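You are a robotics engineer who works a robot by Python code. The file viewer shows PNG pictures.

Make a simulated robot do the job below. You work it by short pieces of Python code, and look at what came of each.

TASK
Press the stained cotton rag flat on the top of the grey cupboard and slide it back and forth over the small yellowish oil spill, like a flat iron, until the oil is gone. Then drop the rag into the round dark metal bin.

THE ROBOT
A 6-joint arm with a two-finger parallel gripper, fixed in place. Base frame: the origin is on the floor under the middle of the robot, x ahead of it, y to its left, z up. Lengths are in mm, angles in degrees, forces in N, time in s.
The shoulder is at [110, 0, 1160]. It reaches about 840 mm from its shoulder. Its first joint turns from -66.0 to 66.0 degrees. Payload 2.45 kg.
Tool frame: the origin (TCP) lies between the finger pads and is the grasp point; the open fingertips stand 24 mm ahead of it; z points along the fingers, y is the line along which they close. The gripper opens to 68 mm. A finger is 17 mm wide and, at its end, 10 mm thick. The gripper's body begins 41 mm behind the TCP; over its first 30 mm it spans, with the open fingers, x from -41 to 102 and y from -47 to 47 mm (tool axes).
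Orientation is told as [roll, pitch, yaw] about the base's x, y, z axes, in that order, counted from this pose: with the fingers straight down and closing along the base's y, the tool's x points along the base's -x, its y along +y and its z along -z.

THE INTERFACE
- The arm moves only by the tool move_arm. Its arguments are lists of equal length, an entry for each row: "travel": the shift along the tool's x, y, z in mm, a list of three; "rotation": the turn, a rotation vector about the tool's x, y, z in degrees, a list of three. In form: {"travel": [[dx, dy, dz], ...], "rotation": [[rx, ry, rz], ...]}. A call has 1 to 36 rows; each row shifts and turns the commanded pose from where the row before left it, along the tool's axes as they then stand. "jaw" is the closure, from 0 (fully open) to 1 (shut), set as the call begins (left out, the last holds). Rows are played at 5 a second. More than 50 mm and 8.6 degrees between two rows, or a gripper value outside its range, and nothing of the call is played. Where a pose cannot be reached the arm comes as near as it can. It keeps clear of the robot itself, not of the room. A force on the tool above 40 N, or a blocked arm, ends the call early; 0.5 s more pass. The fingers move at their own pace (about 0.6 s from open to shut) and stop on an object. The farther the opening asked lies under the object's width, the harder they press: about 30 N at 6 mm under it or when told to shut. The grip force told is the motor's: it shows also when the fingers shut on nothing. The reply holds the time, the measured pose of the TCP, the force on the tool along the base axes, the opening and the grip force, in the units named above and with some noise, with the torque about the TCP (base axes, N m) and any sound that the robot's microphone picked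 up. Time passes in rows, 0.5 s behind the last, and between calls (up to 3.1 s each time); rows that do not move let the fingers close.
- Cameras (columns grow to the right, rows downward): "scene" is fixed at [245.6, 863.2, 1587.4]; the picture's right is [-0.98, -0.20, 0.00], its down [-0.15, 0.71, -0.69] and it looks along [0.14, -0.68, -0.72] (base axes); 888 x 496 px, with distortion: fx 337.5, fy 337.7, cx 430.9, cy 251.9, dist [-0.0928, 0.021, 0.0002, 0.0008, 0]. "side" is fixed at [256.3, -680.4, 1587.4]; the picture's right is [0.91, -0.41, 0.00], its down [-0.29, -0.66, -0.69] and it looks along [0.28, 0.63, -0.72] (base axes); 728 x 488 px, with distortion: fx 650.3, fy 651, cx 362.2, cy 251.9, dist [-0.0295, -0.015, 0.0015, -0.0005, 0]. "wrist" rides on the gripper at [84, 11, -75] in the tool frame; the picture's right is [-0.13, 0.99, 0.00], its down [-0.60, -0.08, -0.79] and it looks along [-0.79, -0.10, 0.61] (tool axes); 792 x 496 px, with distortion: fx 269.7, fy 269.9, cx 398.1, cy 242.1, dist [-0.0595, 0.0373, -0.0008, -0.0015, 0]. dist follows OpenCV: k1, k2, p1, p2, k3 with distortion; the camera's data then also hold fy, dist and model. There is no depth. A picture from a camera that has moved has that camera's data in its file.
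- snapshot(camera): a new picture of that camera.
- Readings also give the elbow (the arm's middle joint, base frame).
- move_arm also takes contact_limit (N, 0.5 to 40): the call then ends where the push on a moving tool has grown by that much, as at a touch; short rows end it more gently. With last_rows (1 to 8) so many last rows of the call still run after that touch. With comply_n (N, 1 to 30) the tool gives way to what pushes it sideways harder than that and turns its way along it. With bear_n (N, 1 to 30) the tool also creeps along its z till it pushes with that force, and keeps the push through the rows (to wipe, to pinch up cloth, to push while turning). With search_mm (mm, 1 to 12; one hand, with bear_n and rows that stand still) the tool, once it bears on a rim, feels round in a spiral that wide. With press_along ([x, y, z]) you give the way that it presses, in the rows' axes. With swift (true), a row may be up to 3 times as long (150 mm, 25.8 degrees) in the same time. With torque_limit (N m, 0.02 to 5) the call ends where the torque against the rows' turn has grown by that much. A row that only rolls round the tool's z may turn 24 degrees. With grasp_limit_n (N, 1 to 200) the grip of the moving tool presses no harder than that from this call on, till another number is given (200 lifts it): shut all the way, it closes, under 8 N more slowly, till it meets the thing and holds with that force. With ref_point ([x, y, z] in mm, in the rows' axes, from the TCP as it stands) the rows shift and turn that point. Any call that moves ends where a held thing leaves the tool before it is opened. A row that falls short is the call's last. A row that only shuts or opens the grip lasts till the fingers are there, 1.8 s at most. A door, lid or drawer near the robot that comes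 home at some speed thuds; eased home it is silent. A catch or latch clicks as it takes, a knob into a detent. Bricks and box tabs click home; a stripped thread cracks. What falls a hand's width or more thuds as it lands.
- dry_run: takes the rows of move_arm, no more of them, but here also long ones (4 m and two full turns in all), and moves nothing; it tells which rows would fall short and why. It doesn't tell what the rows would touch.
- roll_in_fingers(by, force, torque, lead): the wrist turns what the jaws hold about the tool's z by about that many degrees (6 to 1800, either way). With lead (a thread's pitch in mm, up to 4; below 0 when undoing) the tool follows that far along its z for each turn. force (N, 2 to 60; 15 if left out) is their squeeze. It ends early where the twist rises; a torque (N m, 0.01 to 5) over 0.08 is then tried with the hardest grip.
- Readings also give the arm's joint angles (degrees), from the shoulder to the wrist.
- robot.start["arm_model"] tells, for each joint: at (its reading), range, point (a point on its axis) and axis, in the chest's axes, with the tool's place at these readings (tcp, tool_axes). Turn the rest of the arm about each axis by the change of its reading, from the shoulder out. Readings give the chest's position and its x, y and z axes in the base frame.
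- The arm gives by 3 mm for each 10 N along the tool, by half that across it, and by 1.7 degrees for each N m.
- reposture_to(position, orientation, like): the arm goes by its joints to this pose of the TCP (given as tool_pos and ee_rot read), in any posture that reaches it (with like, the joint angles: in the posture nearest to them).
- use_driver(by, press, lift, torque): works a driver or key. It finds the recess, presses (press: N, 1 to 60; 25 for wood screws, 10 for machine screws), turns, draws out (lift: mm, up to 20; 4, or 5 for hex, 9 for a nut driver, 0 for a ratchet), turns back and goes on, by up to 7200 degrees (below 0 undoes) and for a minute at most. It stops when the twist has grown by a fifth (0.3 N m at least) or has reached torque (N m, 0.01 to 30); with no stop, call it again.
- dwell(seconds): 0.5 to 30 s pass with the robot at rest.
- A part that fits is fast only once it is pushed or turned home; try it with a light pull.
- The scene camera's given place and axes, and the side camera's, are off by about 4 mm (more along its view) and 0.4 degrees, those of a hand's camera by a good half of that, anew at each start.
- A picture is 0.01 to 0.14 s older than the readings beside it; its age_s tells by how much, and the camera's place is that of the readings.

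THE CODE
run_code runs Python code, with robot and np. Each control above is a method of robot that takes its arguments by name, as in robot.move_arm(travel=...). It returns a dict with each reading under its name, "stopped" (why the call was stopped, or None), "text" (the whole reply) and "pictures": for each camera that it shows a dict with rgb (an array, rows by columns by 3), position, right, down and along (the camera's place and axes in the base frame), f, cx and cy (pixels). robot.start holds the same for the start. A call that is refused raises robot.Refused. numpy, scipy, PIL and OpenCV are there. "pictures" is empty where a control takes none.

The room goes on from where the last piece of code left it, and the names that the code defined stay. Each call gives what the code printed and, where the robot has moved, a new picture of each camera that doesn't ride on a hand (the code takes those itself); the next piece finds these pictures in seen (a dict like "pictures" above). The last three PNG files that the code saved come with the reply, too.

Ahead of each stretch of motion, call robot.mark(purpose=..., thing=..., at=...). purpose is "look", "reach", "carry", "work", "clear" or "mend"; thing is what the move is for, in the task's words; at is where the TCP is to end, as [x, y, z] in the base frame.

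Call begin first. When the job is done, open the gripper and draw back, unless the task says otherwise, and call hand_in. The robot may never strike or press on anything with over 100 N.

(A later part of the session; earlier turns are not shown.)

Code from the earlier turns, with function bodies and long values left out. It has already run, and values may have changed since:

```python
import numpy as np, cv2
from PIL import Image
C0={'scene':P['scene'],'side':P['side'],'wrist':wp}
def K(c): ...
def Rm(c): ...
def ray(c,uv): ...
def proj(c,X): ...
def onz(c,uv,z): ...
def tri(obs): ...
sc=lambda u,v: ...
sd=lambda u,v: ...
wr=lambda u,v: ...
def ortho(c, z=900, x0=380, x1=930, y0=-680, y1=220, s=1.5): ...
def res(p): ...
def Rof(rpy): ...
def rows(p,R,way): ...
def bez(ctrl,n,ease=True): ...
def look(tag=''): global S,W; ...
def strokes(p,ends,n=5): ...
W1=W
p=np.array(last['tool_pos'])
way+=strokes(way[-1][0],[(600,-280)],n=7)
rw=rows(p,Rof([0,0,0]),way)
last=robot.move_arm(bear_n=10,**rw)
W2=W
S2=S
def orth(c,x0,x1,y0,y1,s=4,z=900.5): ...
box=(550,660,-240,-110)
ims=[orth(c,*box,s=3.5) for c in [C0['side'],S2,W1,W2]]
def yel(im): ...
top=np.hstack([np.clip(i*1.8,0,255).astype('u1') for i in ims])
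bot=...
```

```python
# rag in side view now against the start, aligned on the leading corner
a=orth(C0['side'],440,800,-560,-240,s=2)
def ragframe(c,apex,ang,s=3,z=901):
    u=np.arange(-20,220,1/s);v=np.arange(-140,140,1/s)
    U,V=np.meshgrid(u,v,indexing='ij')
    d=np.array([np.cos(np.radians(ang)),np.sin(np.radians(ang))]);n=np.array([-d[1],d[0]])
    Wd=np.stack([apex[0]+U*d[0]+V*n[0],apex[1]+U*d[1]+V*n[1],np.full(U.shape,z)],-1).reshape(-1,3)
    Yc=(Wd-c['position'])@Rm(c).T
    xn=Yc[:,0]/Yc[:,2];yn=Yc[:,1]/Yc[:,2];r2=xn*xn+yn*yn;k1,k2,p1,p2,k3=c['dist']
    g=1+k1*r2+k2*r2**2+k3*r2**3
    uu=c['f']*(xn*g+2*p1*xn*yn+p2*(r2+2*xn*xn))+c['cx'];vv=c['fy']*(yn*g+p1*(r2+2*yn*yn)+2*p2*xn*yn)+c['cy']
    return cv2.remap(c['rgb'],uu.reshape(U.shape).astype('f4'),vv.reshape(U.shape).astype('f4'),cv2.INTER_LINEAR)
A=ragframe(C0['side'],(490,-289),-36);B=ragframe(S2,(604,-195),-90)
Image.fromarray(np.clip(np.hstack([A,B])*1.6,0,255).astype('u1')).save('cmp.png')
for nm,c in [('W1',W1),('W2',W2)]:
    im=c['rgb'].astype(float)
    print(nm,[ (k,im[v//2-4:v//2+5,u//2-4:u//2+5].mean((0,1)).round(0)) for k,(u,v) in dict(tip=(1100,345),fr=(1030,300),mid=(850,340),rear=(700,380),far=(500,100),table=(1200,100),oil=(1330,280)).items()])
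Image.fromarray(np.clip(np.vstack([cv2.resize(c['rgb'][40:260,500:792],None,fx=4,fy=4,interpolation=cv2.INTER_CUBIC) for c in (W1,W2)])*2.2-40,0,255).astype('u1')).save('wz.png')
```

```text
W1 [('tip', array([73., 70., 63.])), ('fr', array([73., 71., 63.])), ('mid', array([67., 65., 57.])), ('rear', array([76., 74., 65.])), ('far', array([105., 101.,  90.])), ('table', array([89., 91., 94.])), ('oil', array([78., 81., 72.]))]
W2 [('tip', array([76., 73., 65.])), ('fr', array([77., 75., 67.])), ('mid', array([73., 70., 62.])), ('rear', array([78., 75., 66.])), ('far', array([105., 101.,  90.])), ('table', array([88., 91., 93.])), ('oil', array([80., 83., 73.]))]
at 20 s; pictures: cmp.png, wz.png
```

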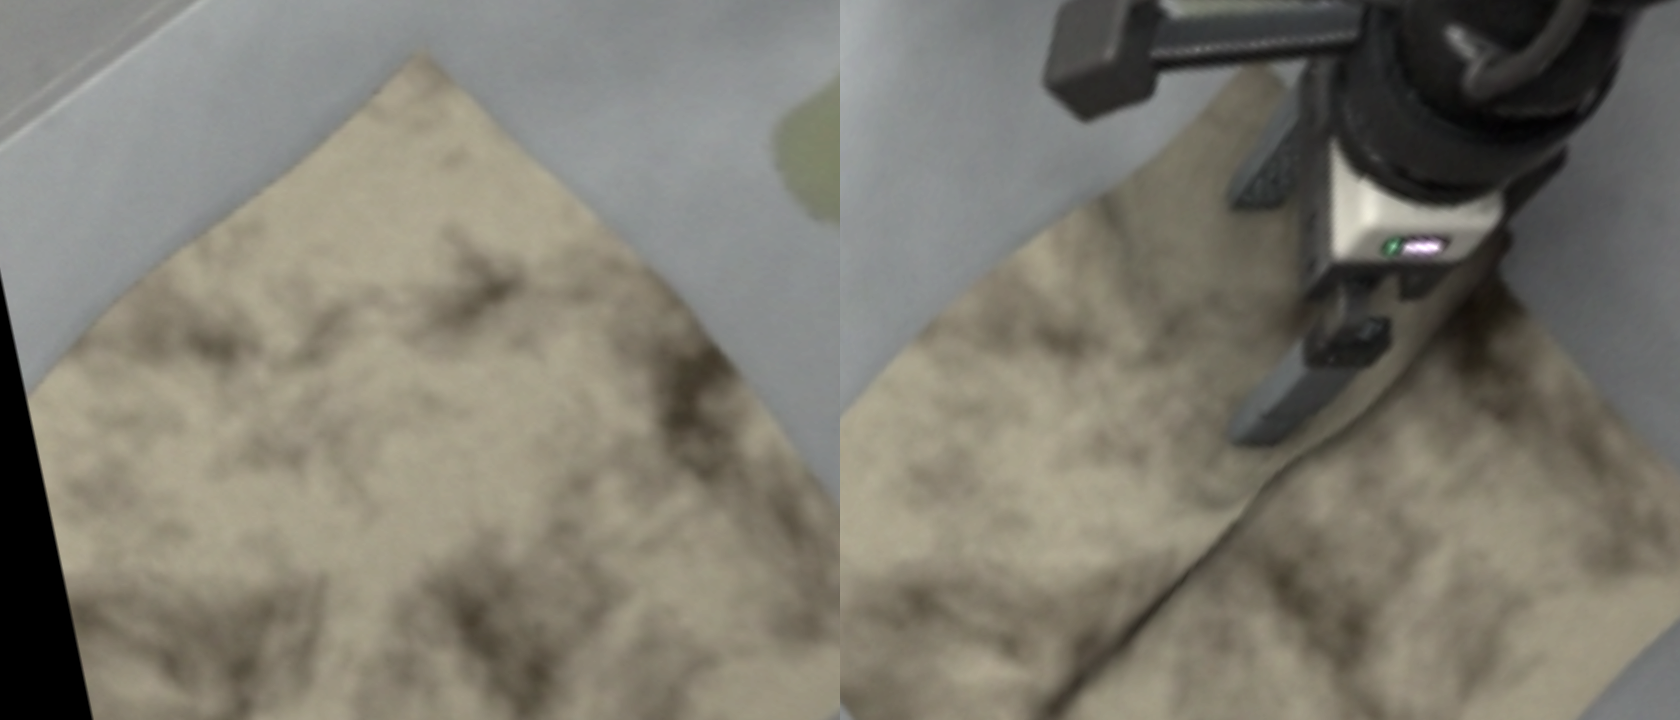

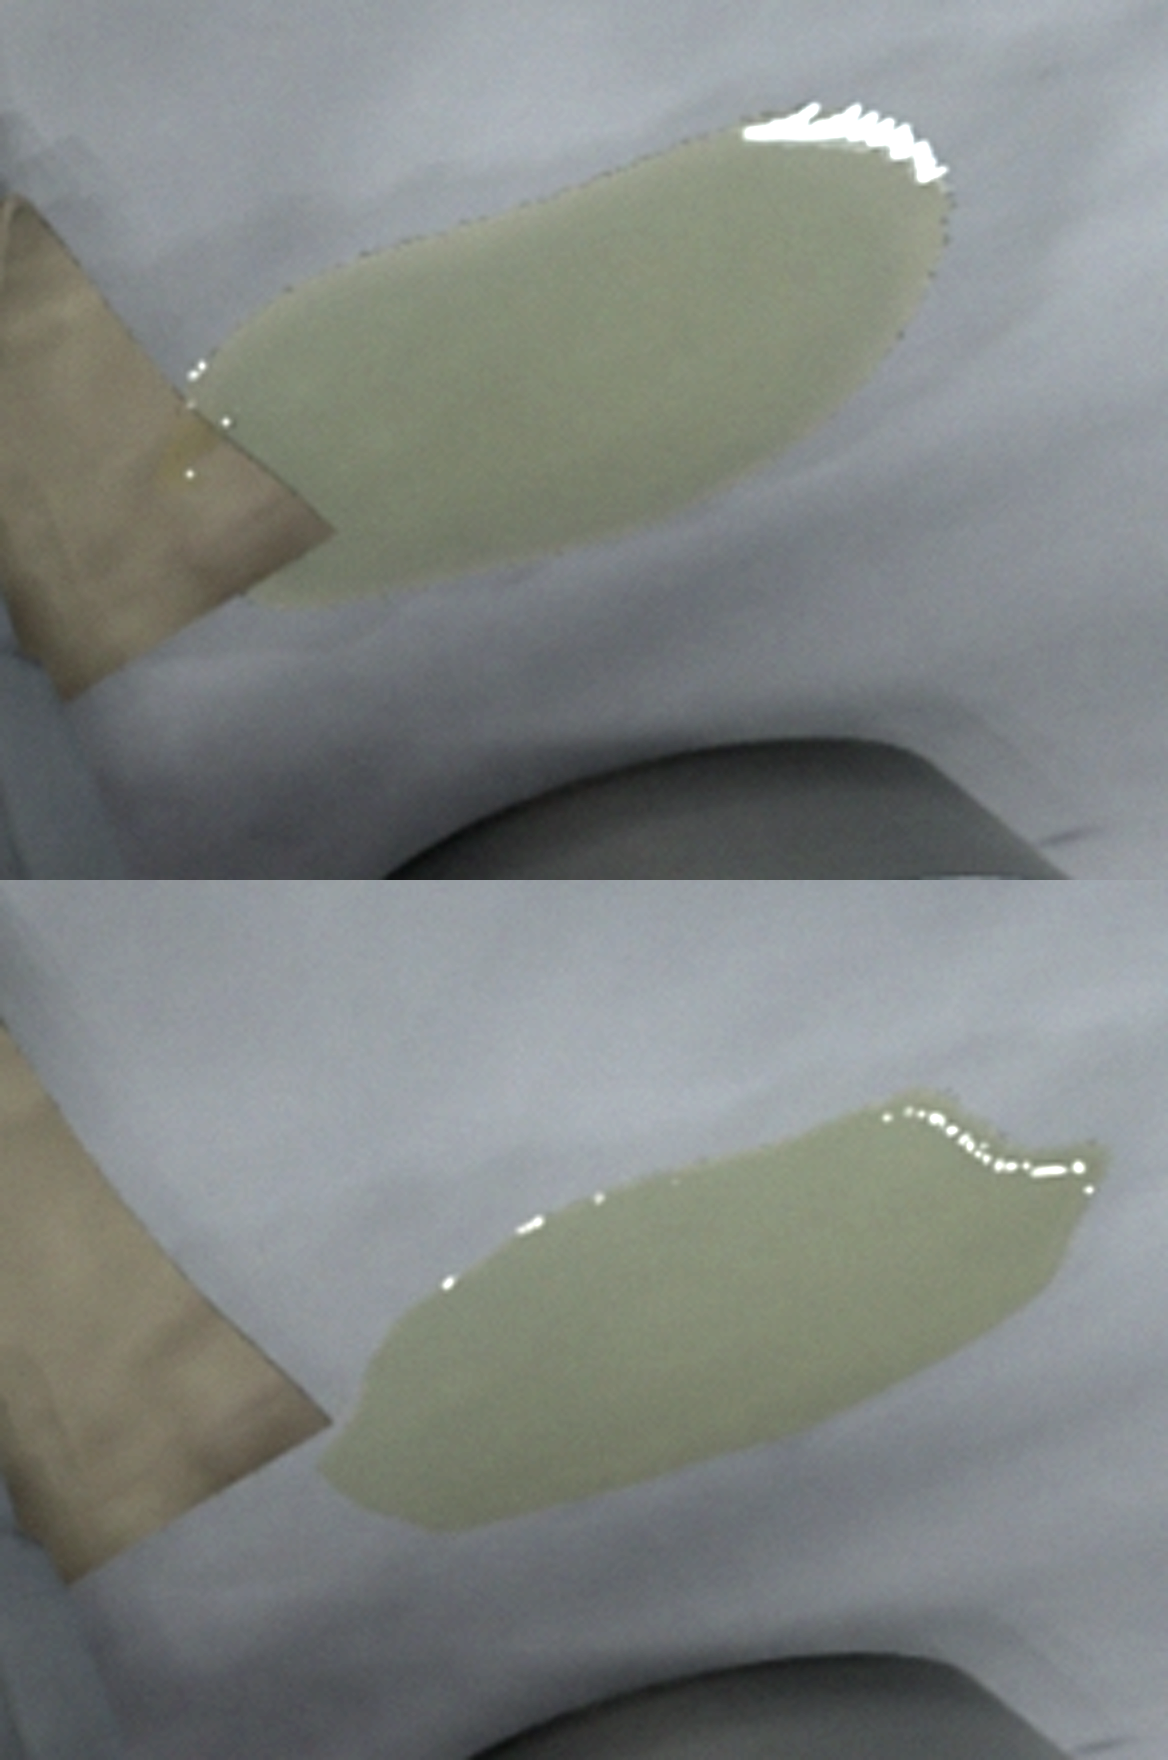

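```python
p=np.array(last['tool_pos'])
robot.mark(purpose='reach',thing='dry corner of the rag',at=[506,-364,933])
G=np.array([506,-364,935.])
Q,f=bez([p,p+[0,0,55],G+[0,0,45],G],15)
yaws=np.interp(np.arange(15),[1,13],[0,87])
rw=rows(p,Rof([0,0,0]),[(q,[0,0,a]) for q,a in zip(Q,yaws)])
print(np.c_[Q,yaws])
last=robot.move_arm(**rw)
print(last['text'])
look()
```

```text
[[ 601.5 -281.5  928.2    0. ]
 [ 600.2 -282.6  936.3    0. ]
 [ 594.9 -287.2  948.     7.2]
 [ 586.7 -294.3  956.5   14.5]
 [ 577.3 -302.4  962.2   21.8]
 [ 567.2 -311.1  965.8   29. ]
 [ 556.9 -320.   967.5   36.2]
 [ 546.5 -329.   967.7   43.5]
 [ 536.2 -337.9  966.3   50.8]
 [ 526.1 -346.6  962.9   58. ]
 [ 516.7 -354.8  957.2   65.2]
 [ 509.8 -360.7  949.3   72.5]
 [ 506.8 -363.3  941.8   79.8]
 [ 506.  -364.   936.7   87. ]
 [ 506.  -364.   935.    87. ]]
t: 23.3
tool_pos: [503.1, -362.6, 929.9]
ee_rot: [-0.2, -0.2, 87.2]
wrist_force: [1.0, -0.4, 0.1]
moment: [0.0, -0.01, 0.02]
width: 67.9
finger_force: 0.1
joint angles: [42.7, 53.3, 0.0, 81.2, 0.3, 45.5, -130.2]
elbow: [308.3, -183.4, 1327.5]
joints allow a turn about the tool's z of: [300.0, -40.0]
chest position: [110.2, -0.2, 1160.1]
chest axes: [[1.0, 0.0, 0.0], [0.0, 1.0, 0.0], [0.0, 0.0, 1.0]]
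at 23 s; pictures: scene, side, wrist.png, o_side.png, o_wrist.png
```

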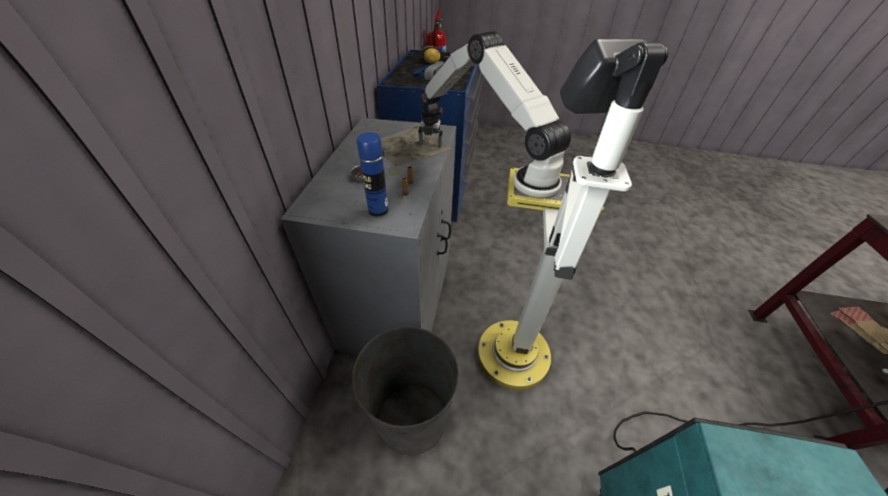

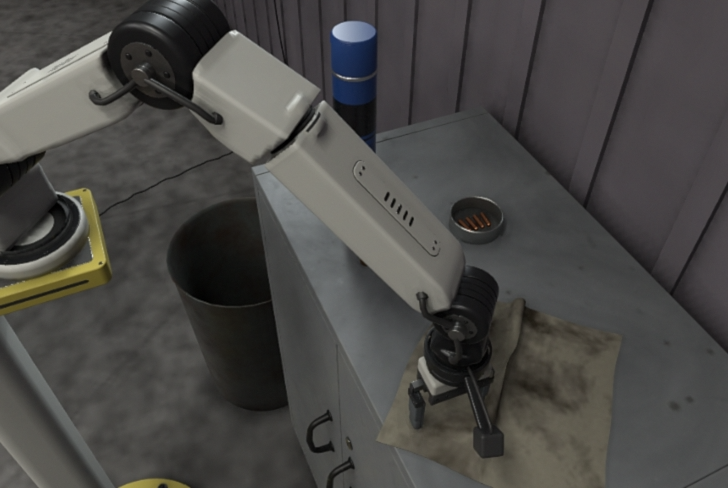

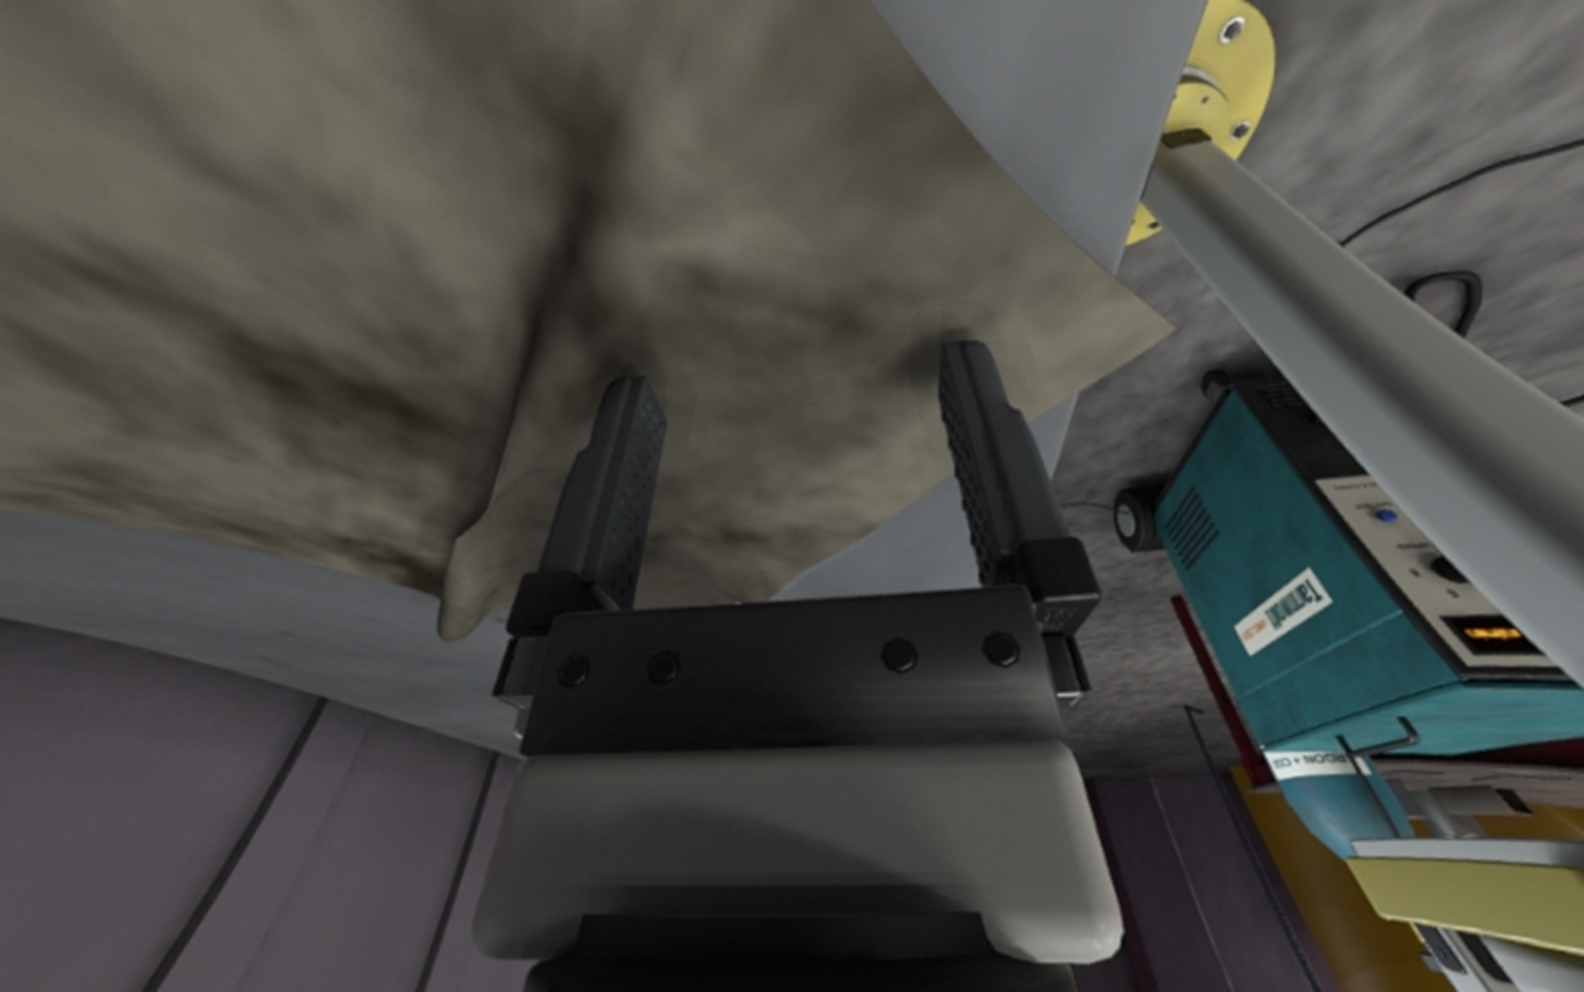

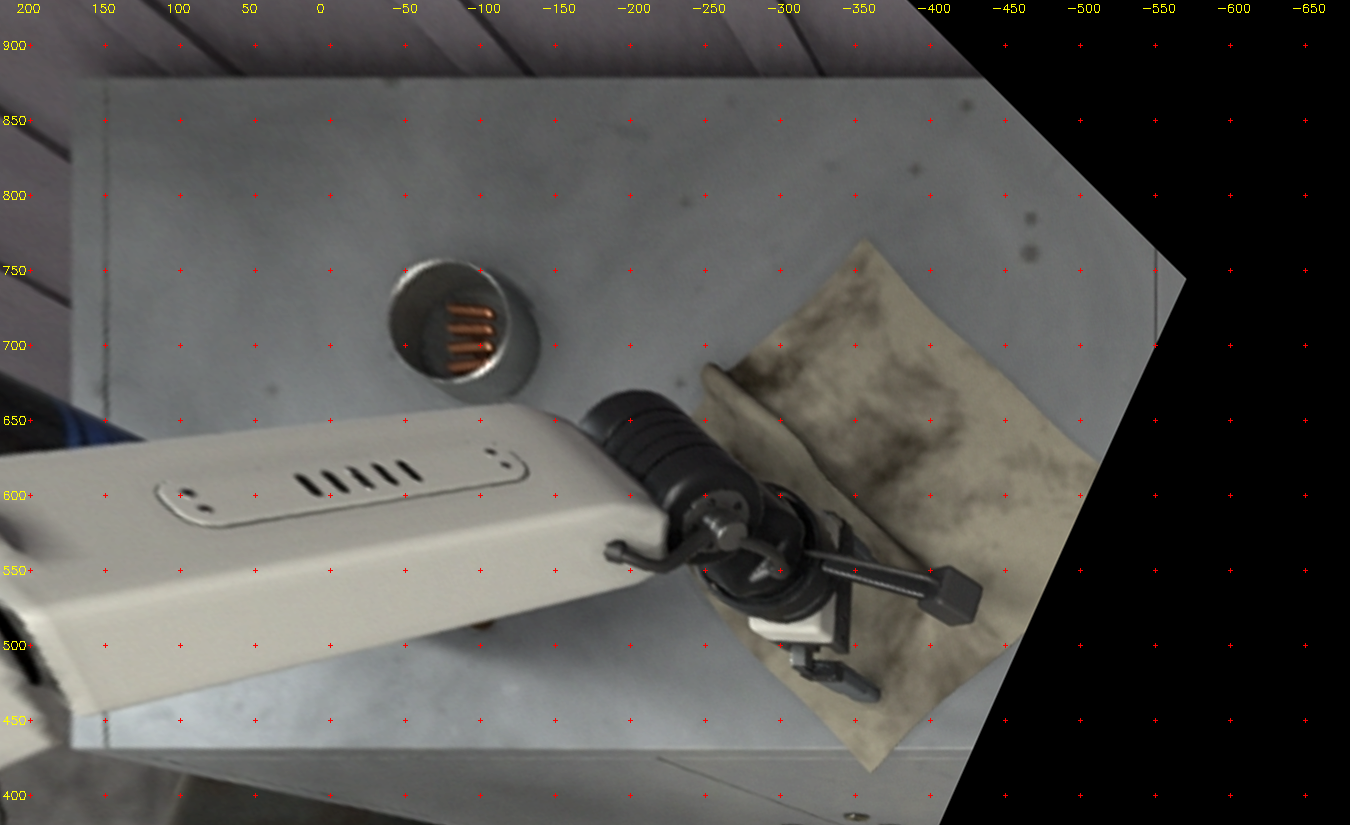

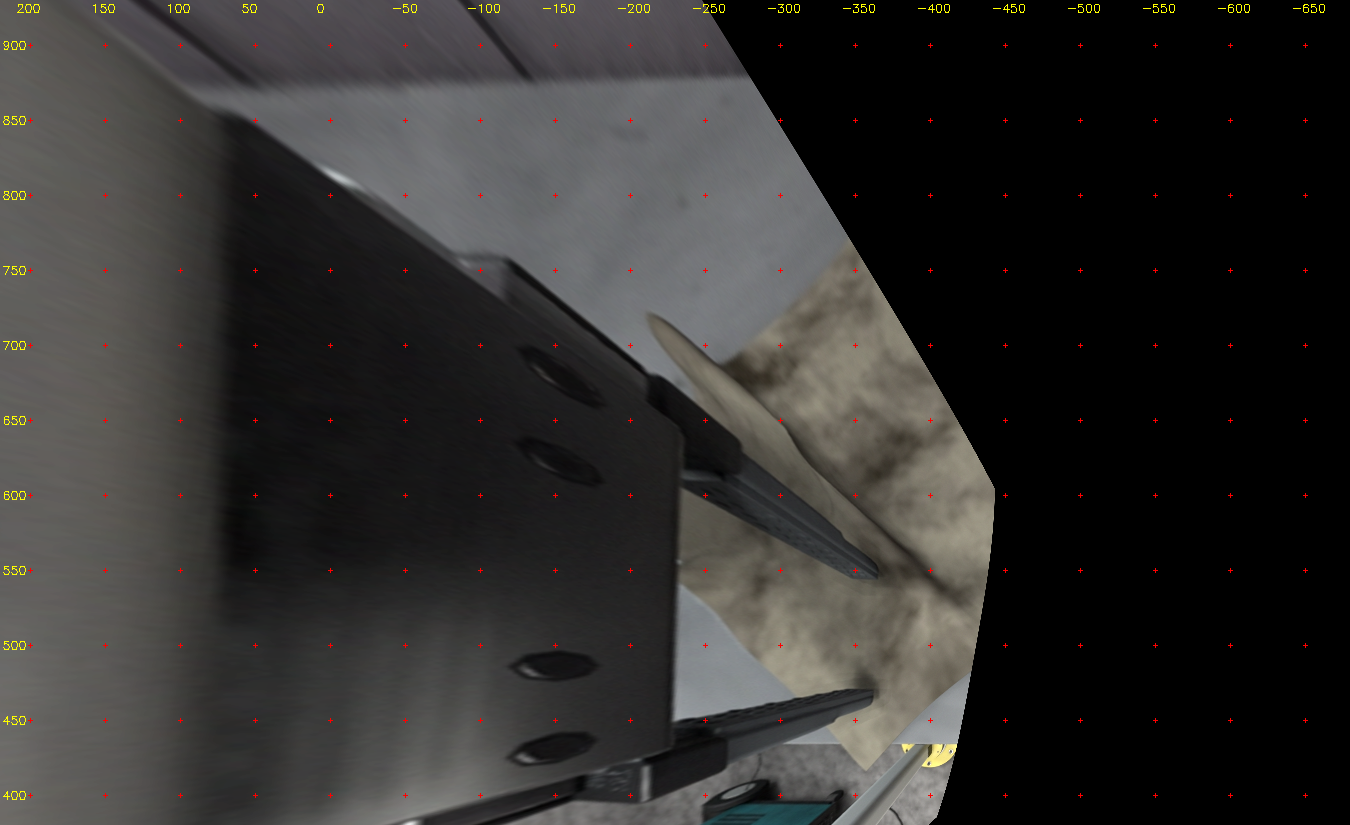

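```python
robot.mark(purpose='work',thing='stained cotton rag',at=[612,-255,925])
last=robot.move_arm(travel=[[0,0,3],[0,0,0],[0,0,0]],rotation=[[0,0,0]]*3,bear_n=7)
print(last['text'])
if last['stopped'] is None and last['wrist_force'][2]>4:
    p=np.array(last['tool_pos']);z=p[2]
    Q,f=bez([p,[503,-298,z],[548,-255,z],[612,-255,z]],16)
    rw=rows(p,Rof([0,0,87]),[(q,[0,0,87*(1-ff)]) for q,ff in zip(Q,f)])
    last=robot.move_arm(bear_n=7,**rw)
    print(last['text'])
look()
```

```text
t: 24.1
tool_pos: [506.0, -362.6, 925.0]
ee_rot: [-0.1, -0.1, 87.1]
wrist_force: [0.7, 1.5, 8.2]
mean force: [-0.56, 1.94, 8.38]
moment: [0.03, 0.09, 0.0]
width: 67.9
finger_force: 0.1
joint angles: [42.7, 53.9, 0.0, 80.9, 0.2, 45.2, -129.9]
elbow: [308.5, -185.2, 1325.3]
joints allow a turn about the tool's z of: [300.0, -40.0]
chest position: [110.1, -0.1, 1160.1]
chest axes: [[1.0, 0.0, 0.0001], [0.0, 1.0, -0.0001], [-0.0001, 0.0001, 1.0]]
t: 27.7
tool_pos: [610.5, -257.3, 925.3]
ee_rot: [0.1, -0.2, 0.1]
wrist_force: [-2.7, -0.4, 7.9]
moment: [0.03, 0.02, 0.04]
width: 67.8
finger_force: 0.1
joint angles: [27.2, 57.7, 0.0, 73.2, 0.0, 49.0, -27.4]
elbow: [361.6, -130.3, 1306.6]
joints allow a turn about the tool's z of: [200.0, -140.0]
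chest position: [110.0, -0.1, 1160.1]
chest axes: [[1.0, 0.0, 0.0002], [0.0, 1.0, 0.0], [-0.0002, 0.0, 1.0]]
at 28 s; pictures: scene, side, wrist.png, o_side.png, o_wrist.png
```

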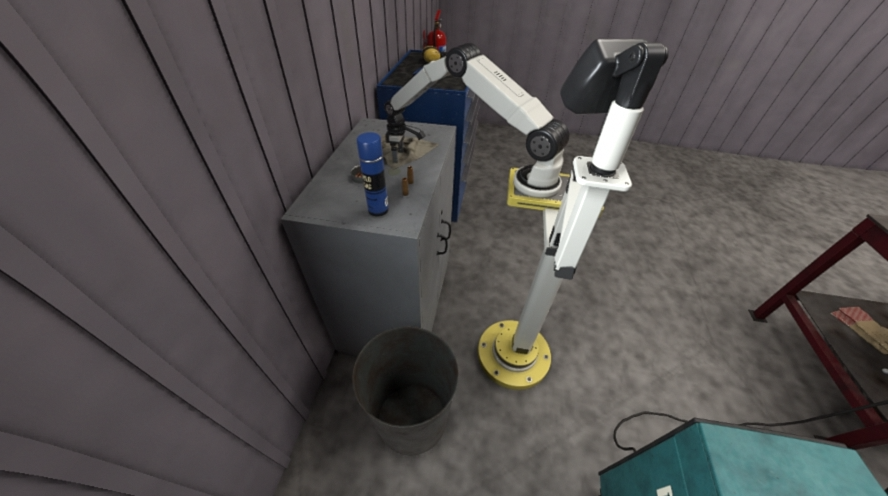

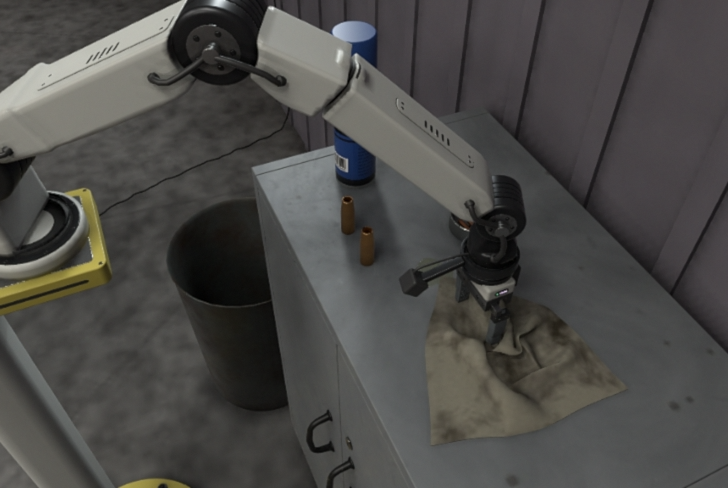

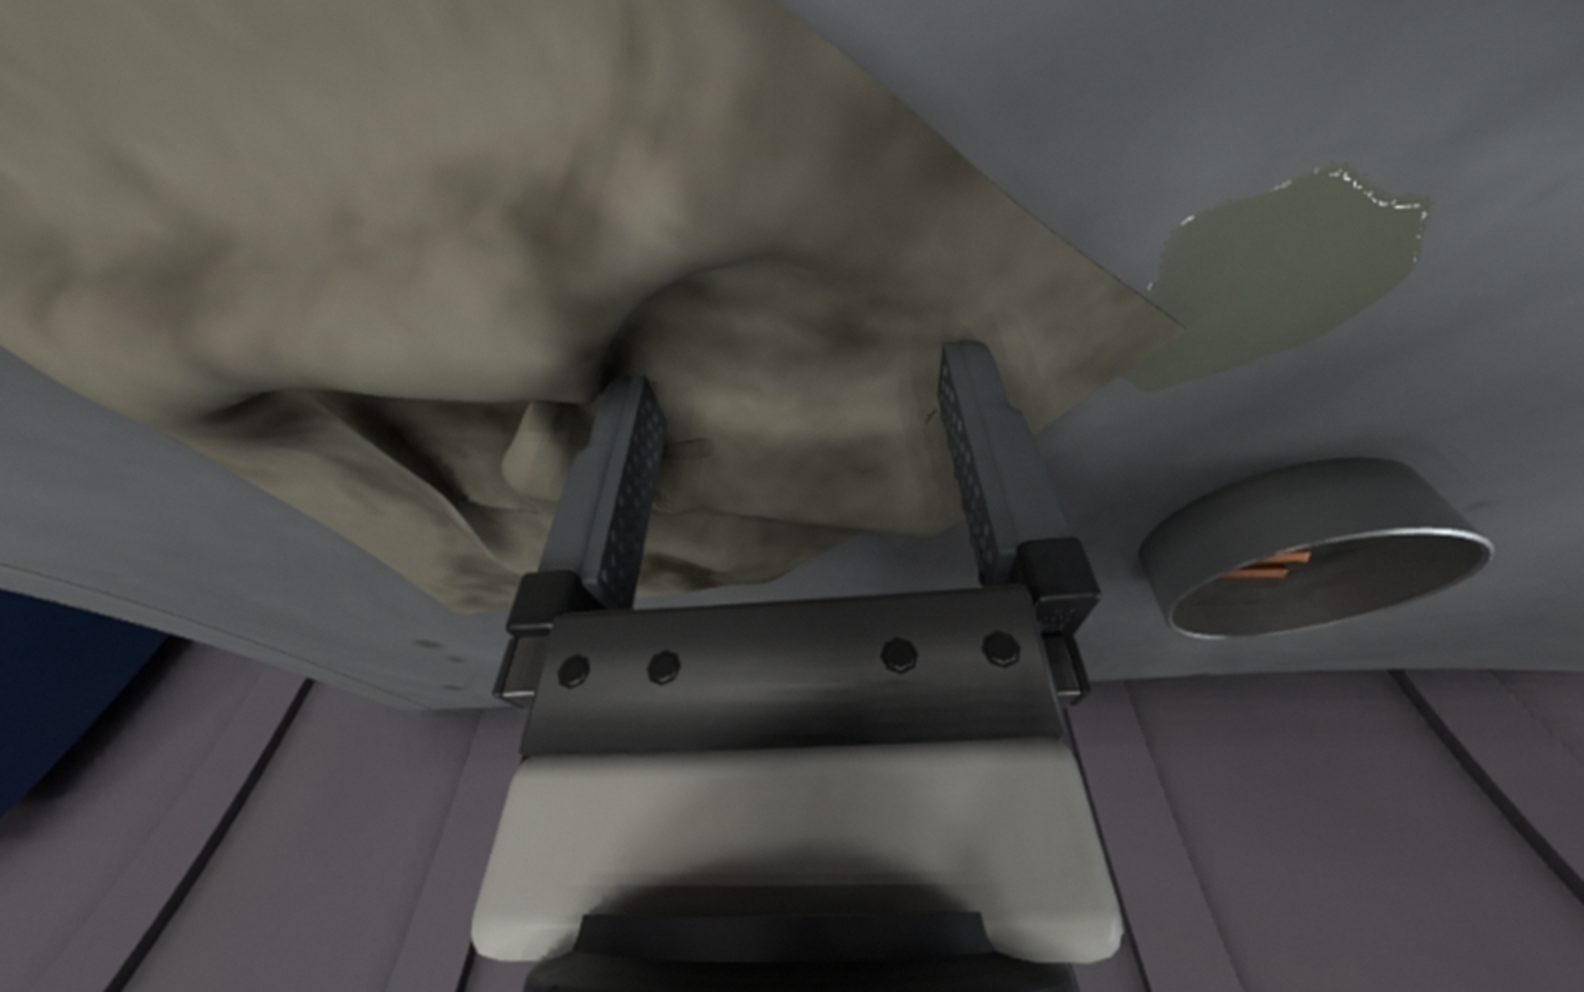

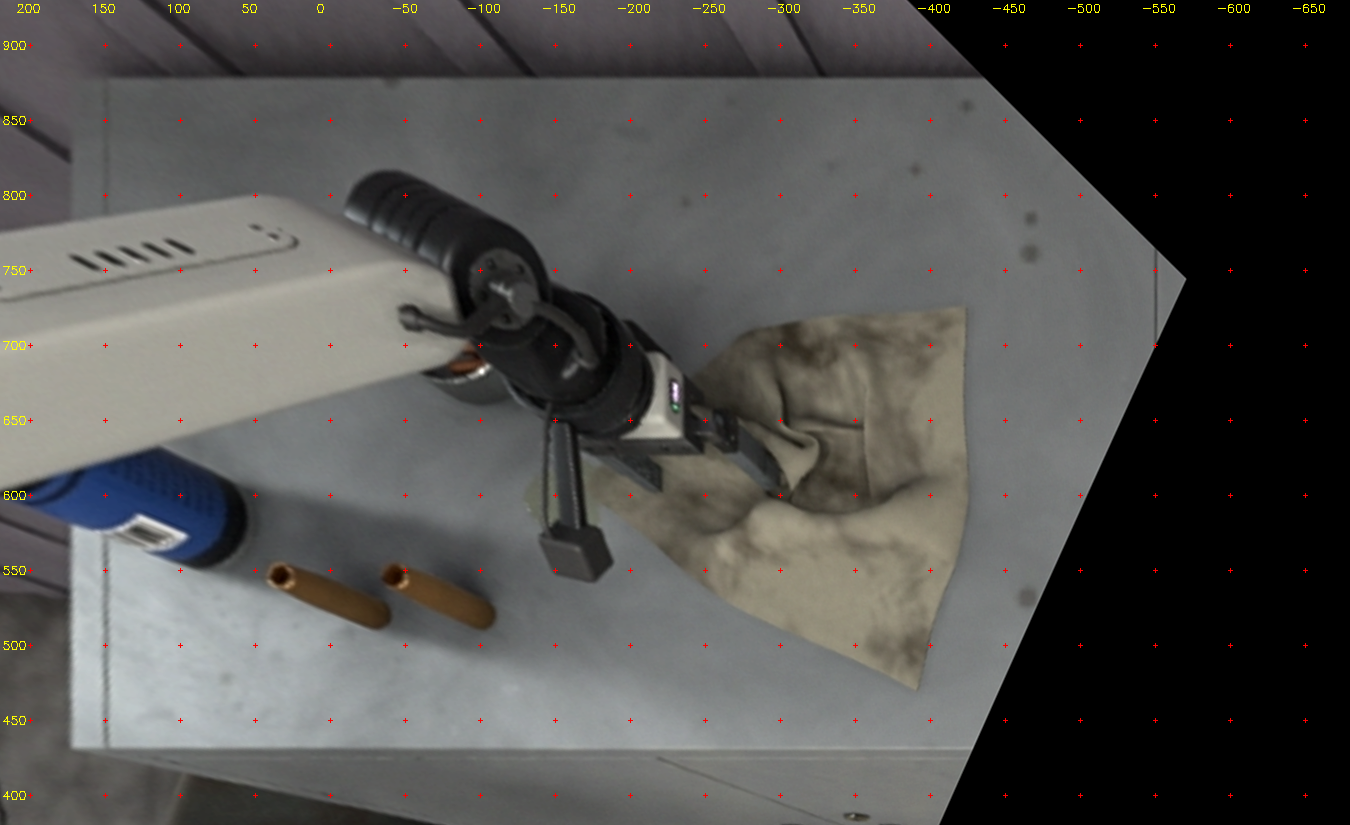

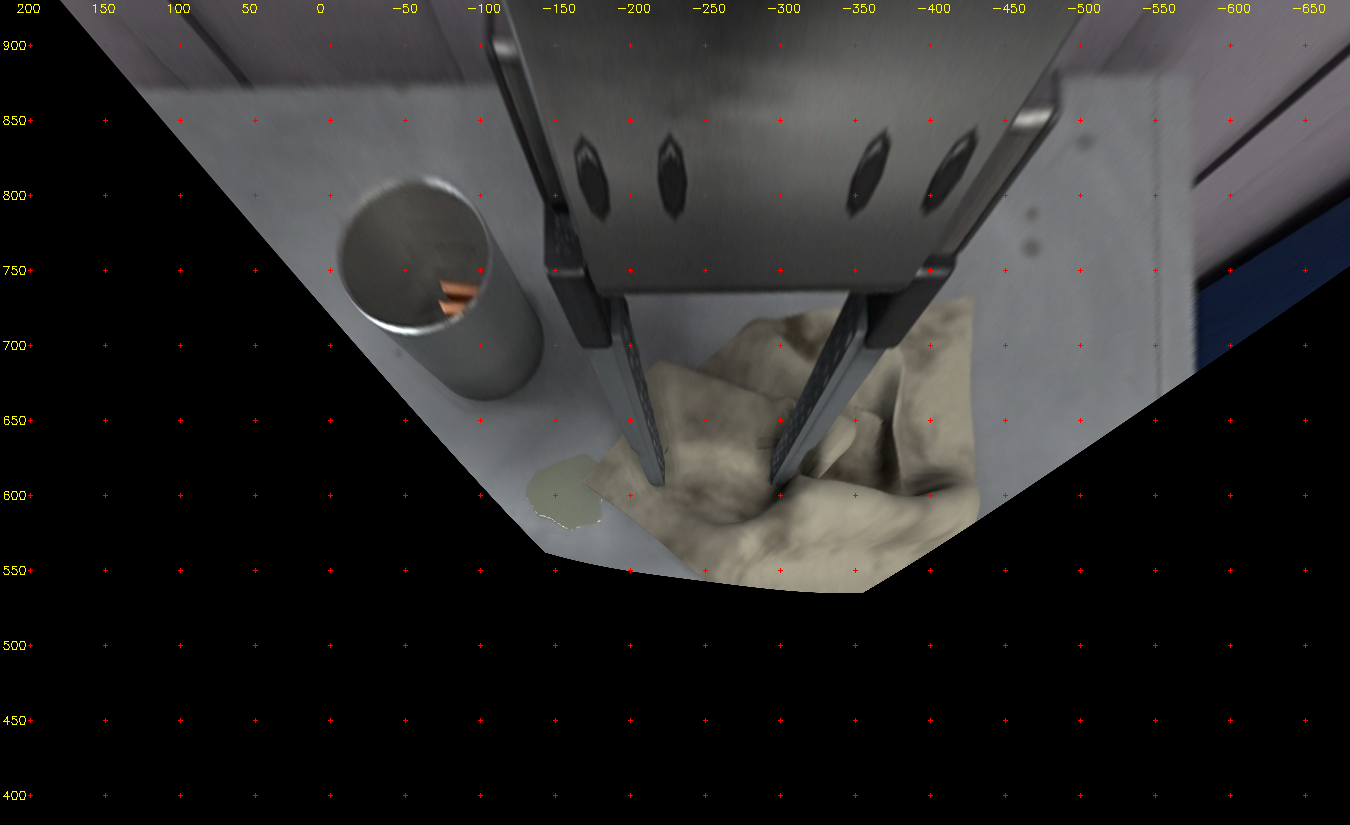

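```python
p=np.array(last['tool_pos'])
robot.mark(purpose='work',thing='oil spill, with the rag',at=[598,-275,925])
way=strokes(p,[(590,-154)],n=8)
way+=strokes(way[-1][0],[(610,-225),(608,-172),(582,-225),(578,-155)],n=5)
way+=strokes(way[-1][0],[(598,-275)],n=8)
rw=rows(p,Rof([0,0,0]),way)
last=robot.move_arm(bear_n=8,**rw)
print(last['text'])
look()
```

```text
t: 35.3
tool_pos: [598.9, -272.3, 925.2]
ee_rot: [0.1, -0.3, 0.0]
wrist_force: [-0.3, 2.1, 7.2]
moment: [0.05, 0.02, 0.03]
width: 67.9
finger_force: 0.0
joint angles: [29.3, 57.3, 0.0, 74.0, 0.2, 48.4, -29.5]
elbow: [353.7, -139.5, 1306.2]
joints allow a turn about the tool's z of: [200.0, -140.0]
chest position: [110.1, -0.1, 1160.1]
chest axes: [[1.0, 0.0, 0.0001], [0.0, 1.0, -0.0001], [-0.0001, 0.0001, 1.0]]
at 35 s; pictures: scene, side, wrist.png, o_side.png, o_wrist.png
```

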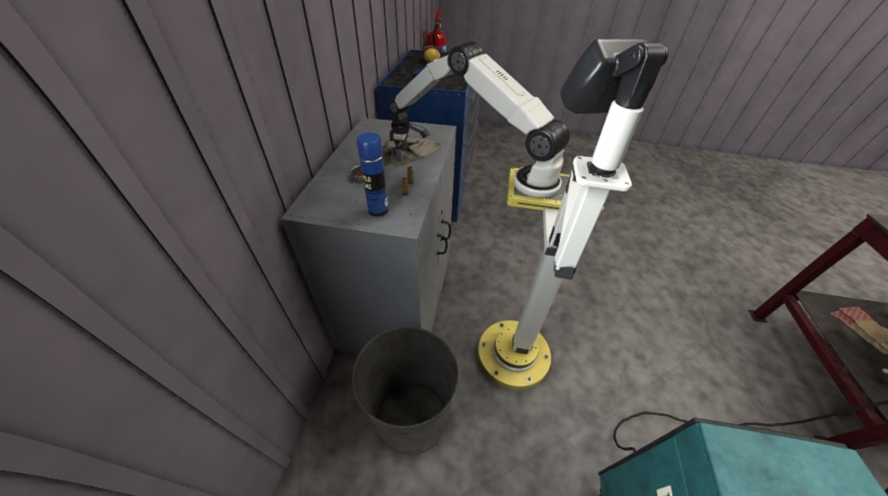

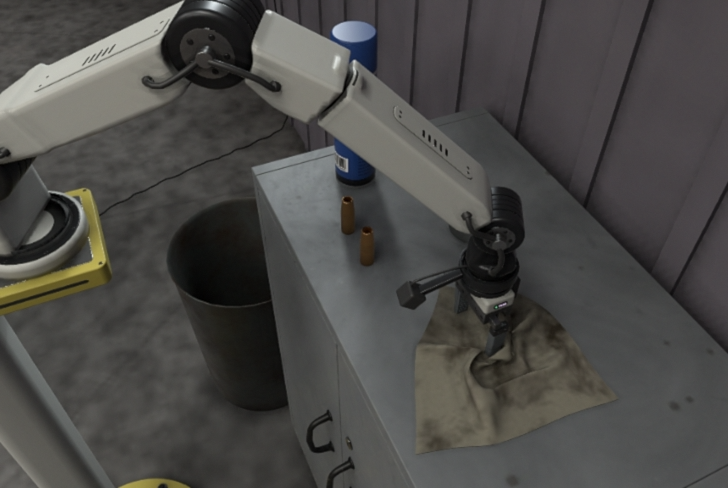

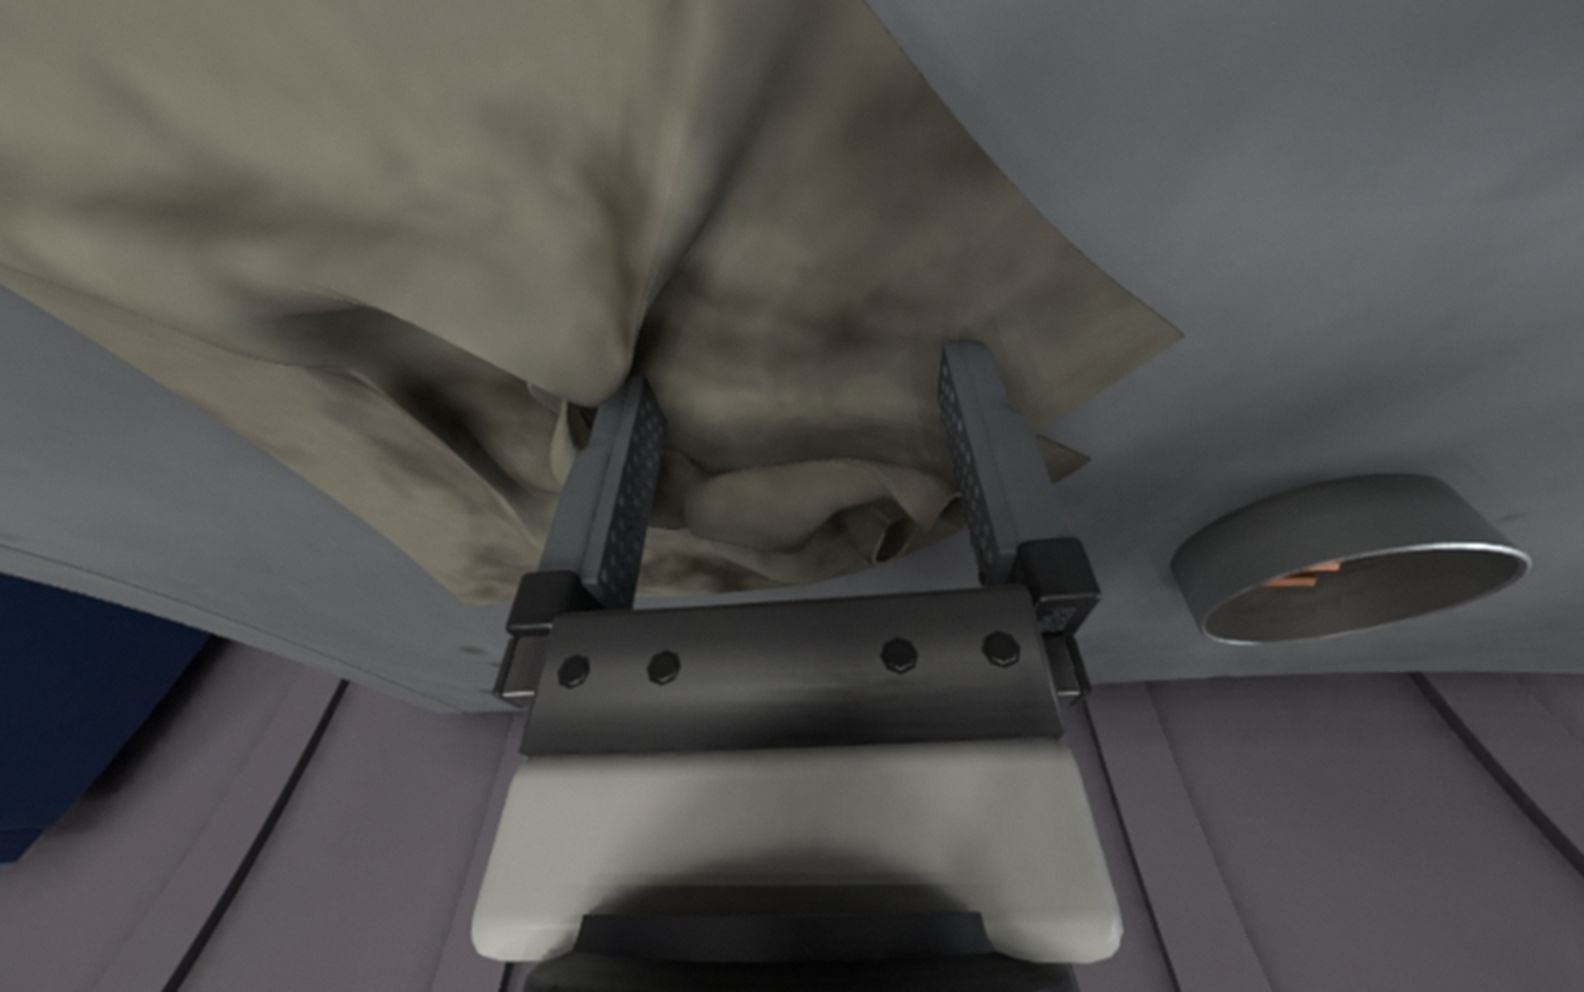

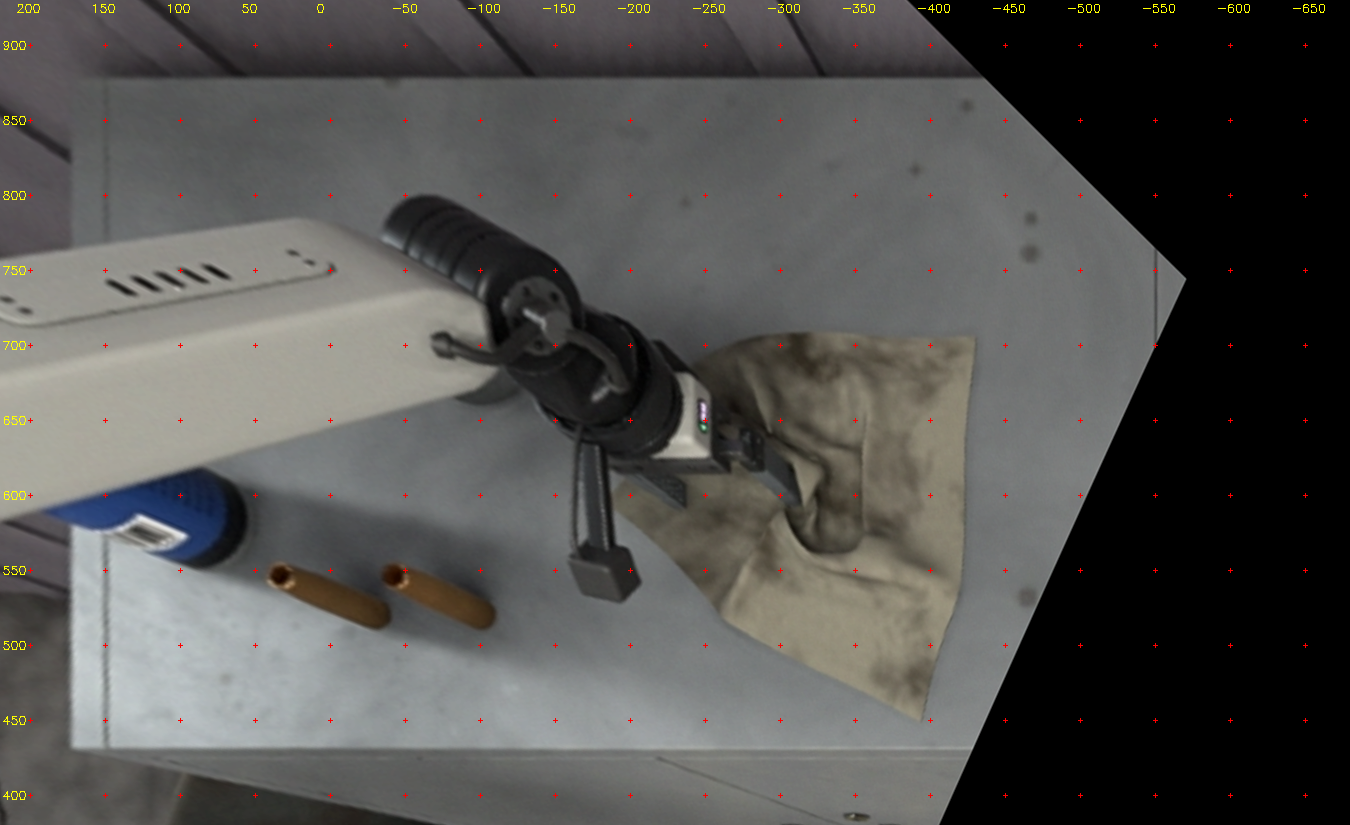

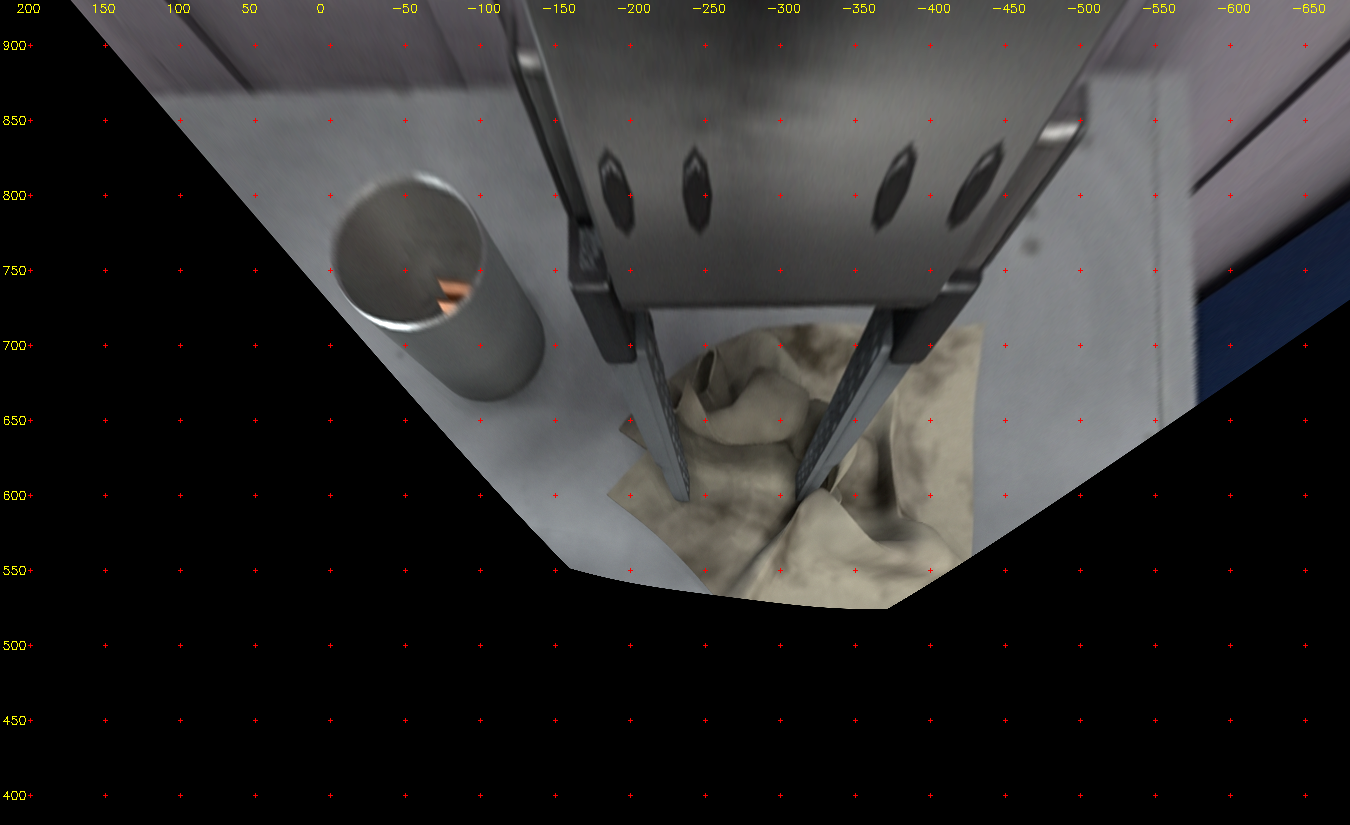

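```python
box=(530,690,-240,-60)
ims=[orth(c,*box,s=3) for c in [C0['side'],S,W]]
top=np.hstack([np.clip((i.astype(float)-60)*3.5,0,255).astype('u1') for i in ims])
bot=np.hstack([cv2.applyColorMap(np.clip((yel(i)-0.92)/0.2*255,0,255).astype('u1'),cv2.COLORMAP_JET)[...,::-1] for i in ims])
Image.fromarray(np.vstack([top,bot])).save('cmp.png')
```

```text
at 35 s; pictures: cmp.png
```

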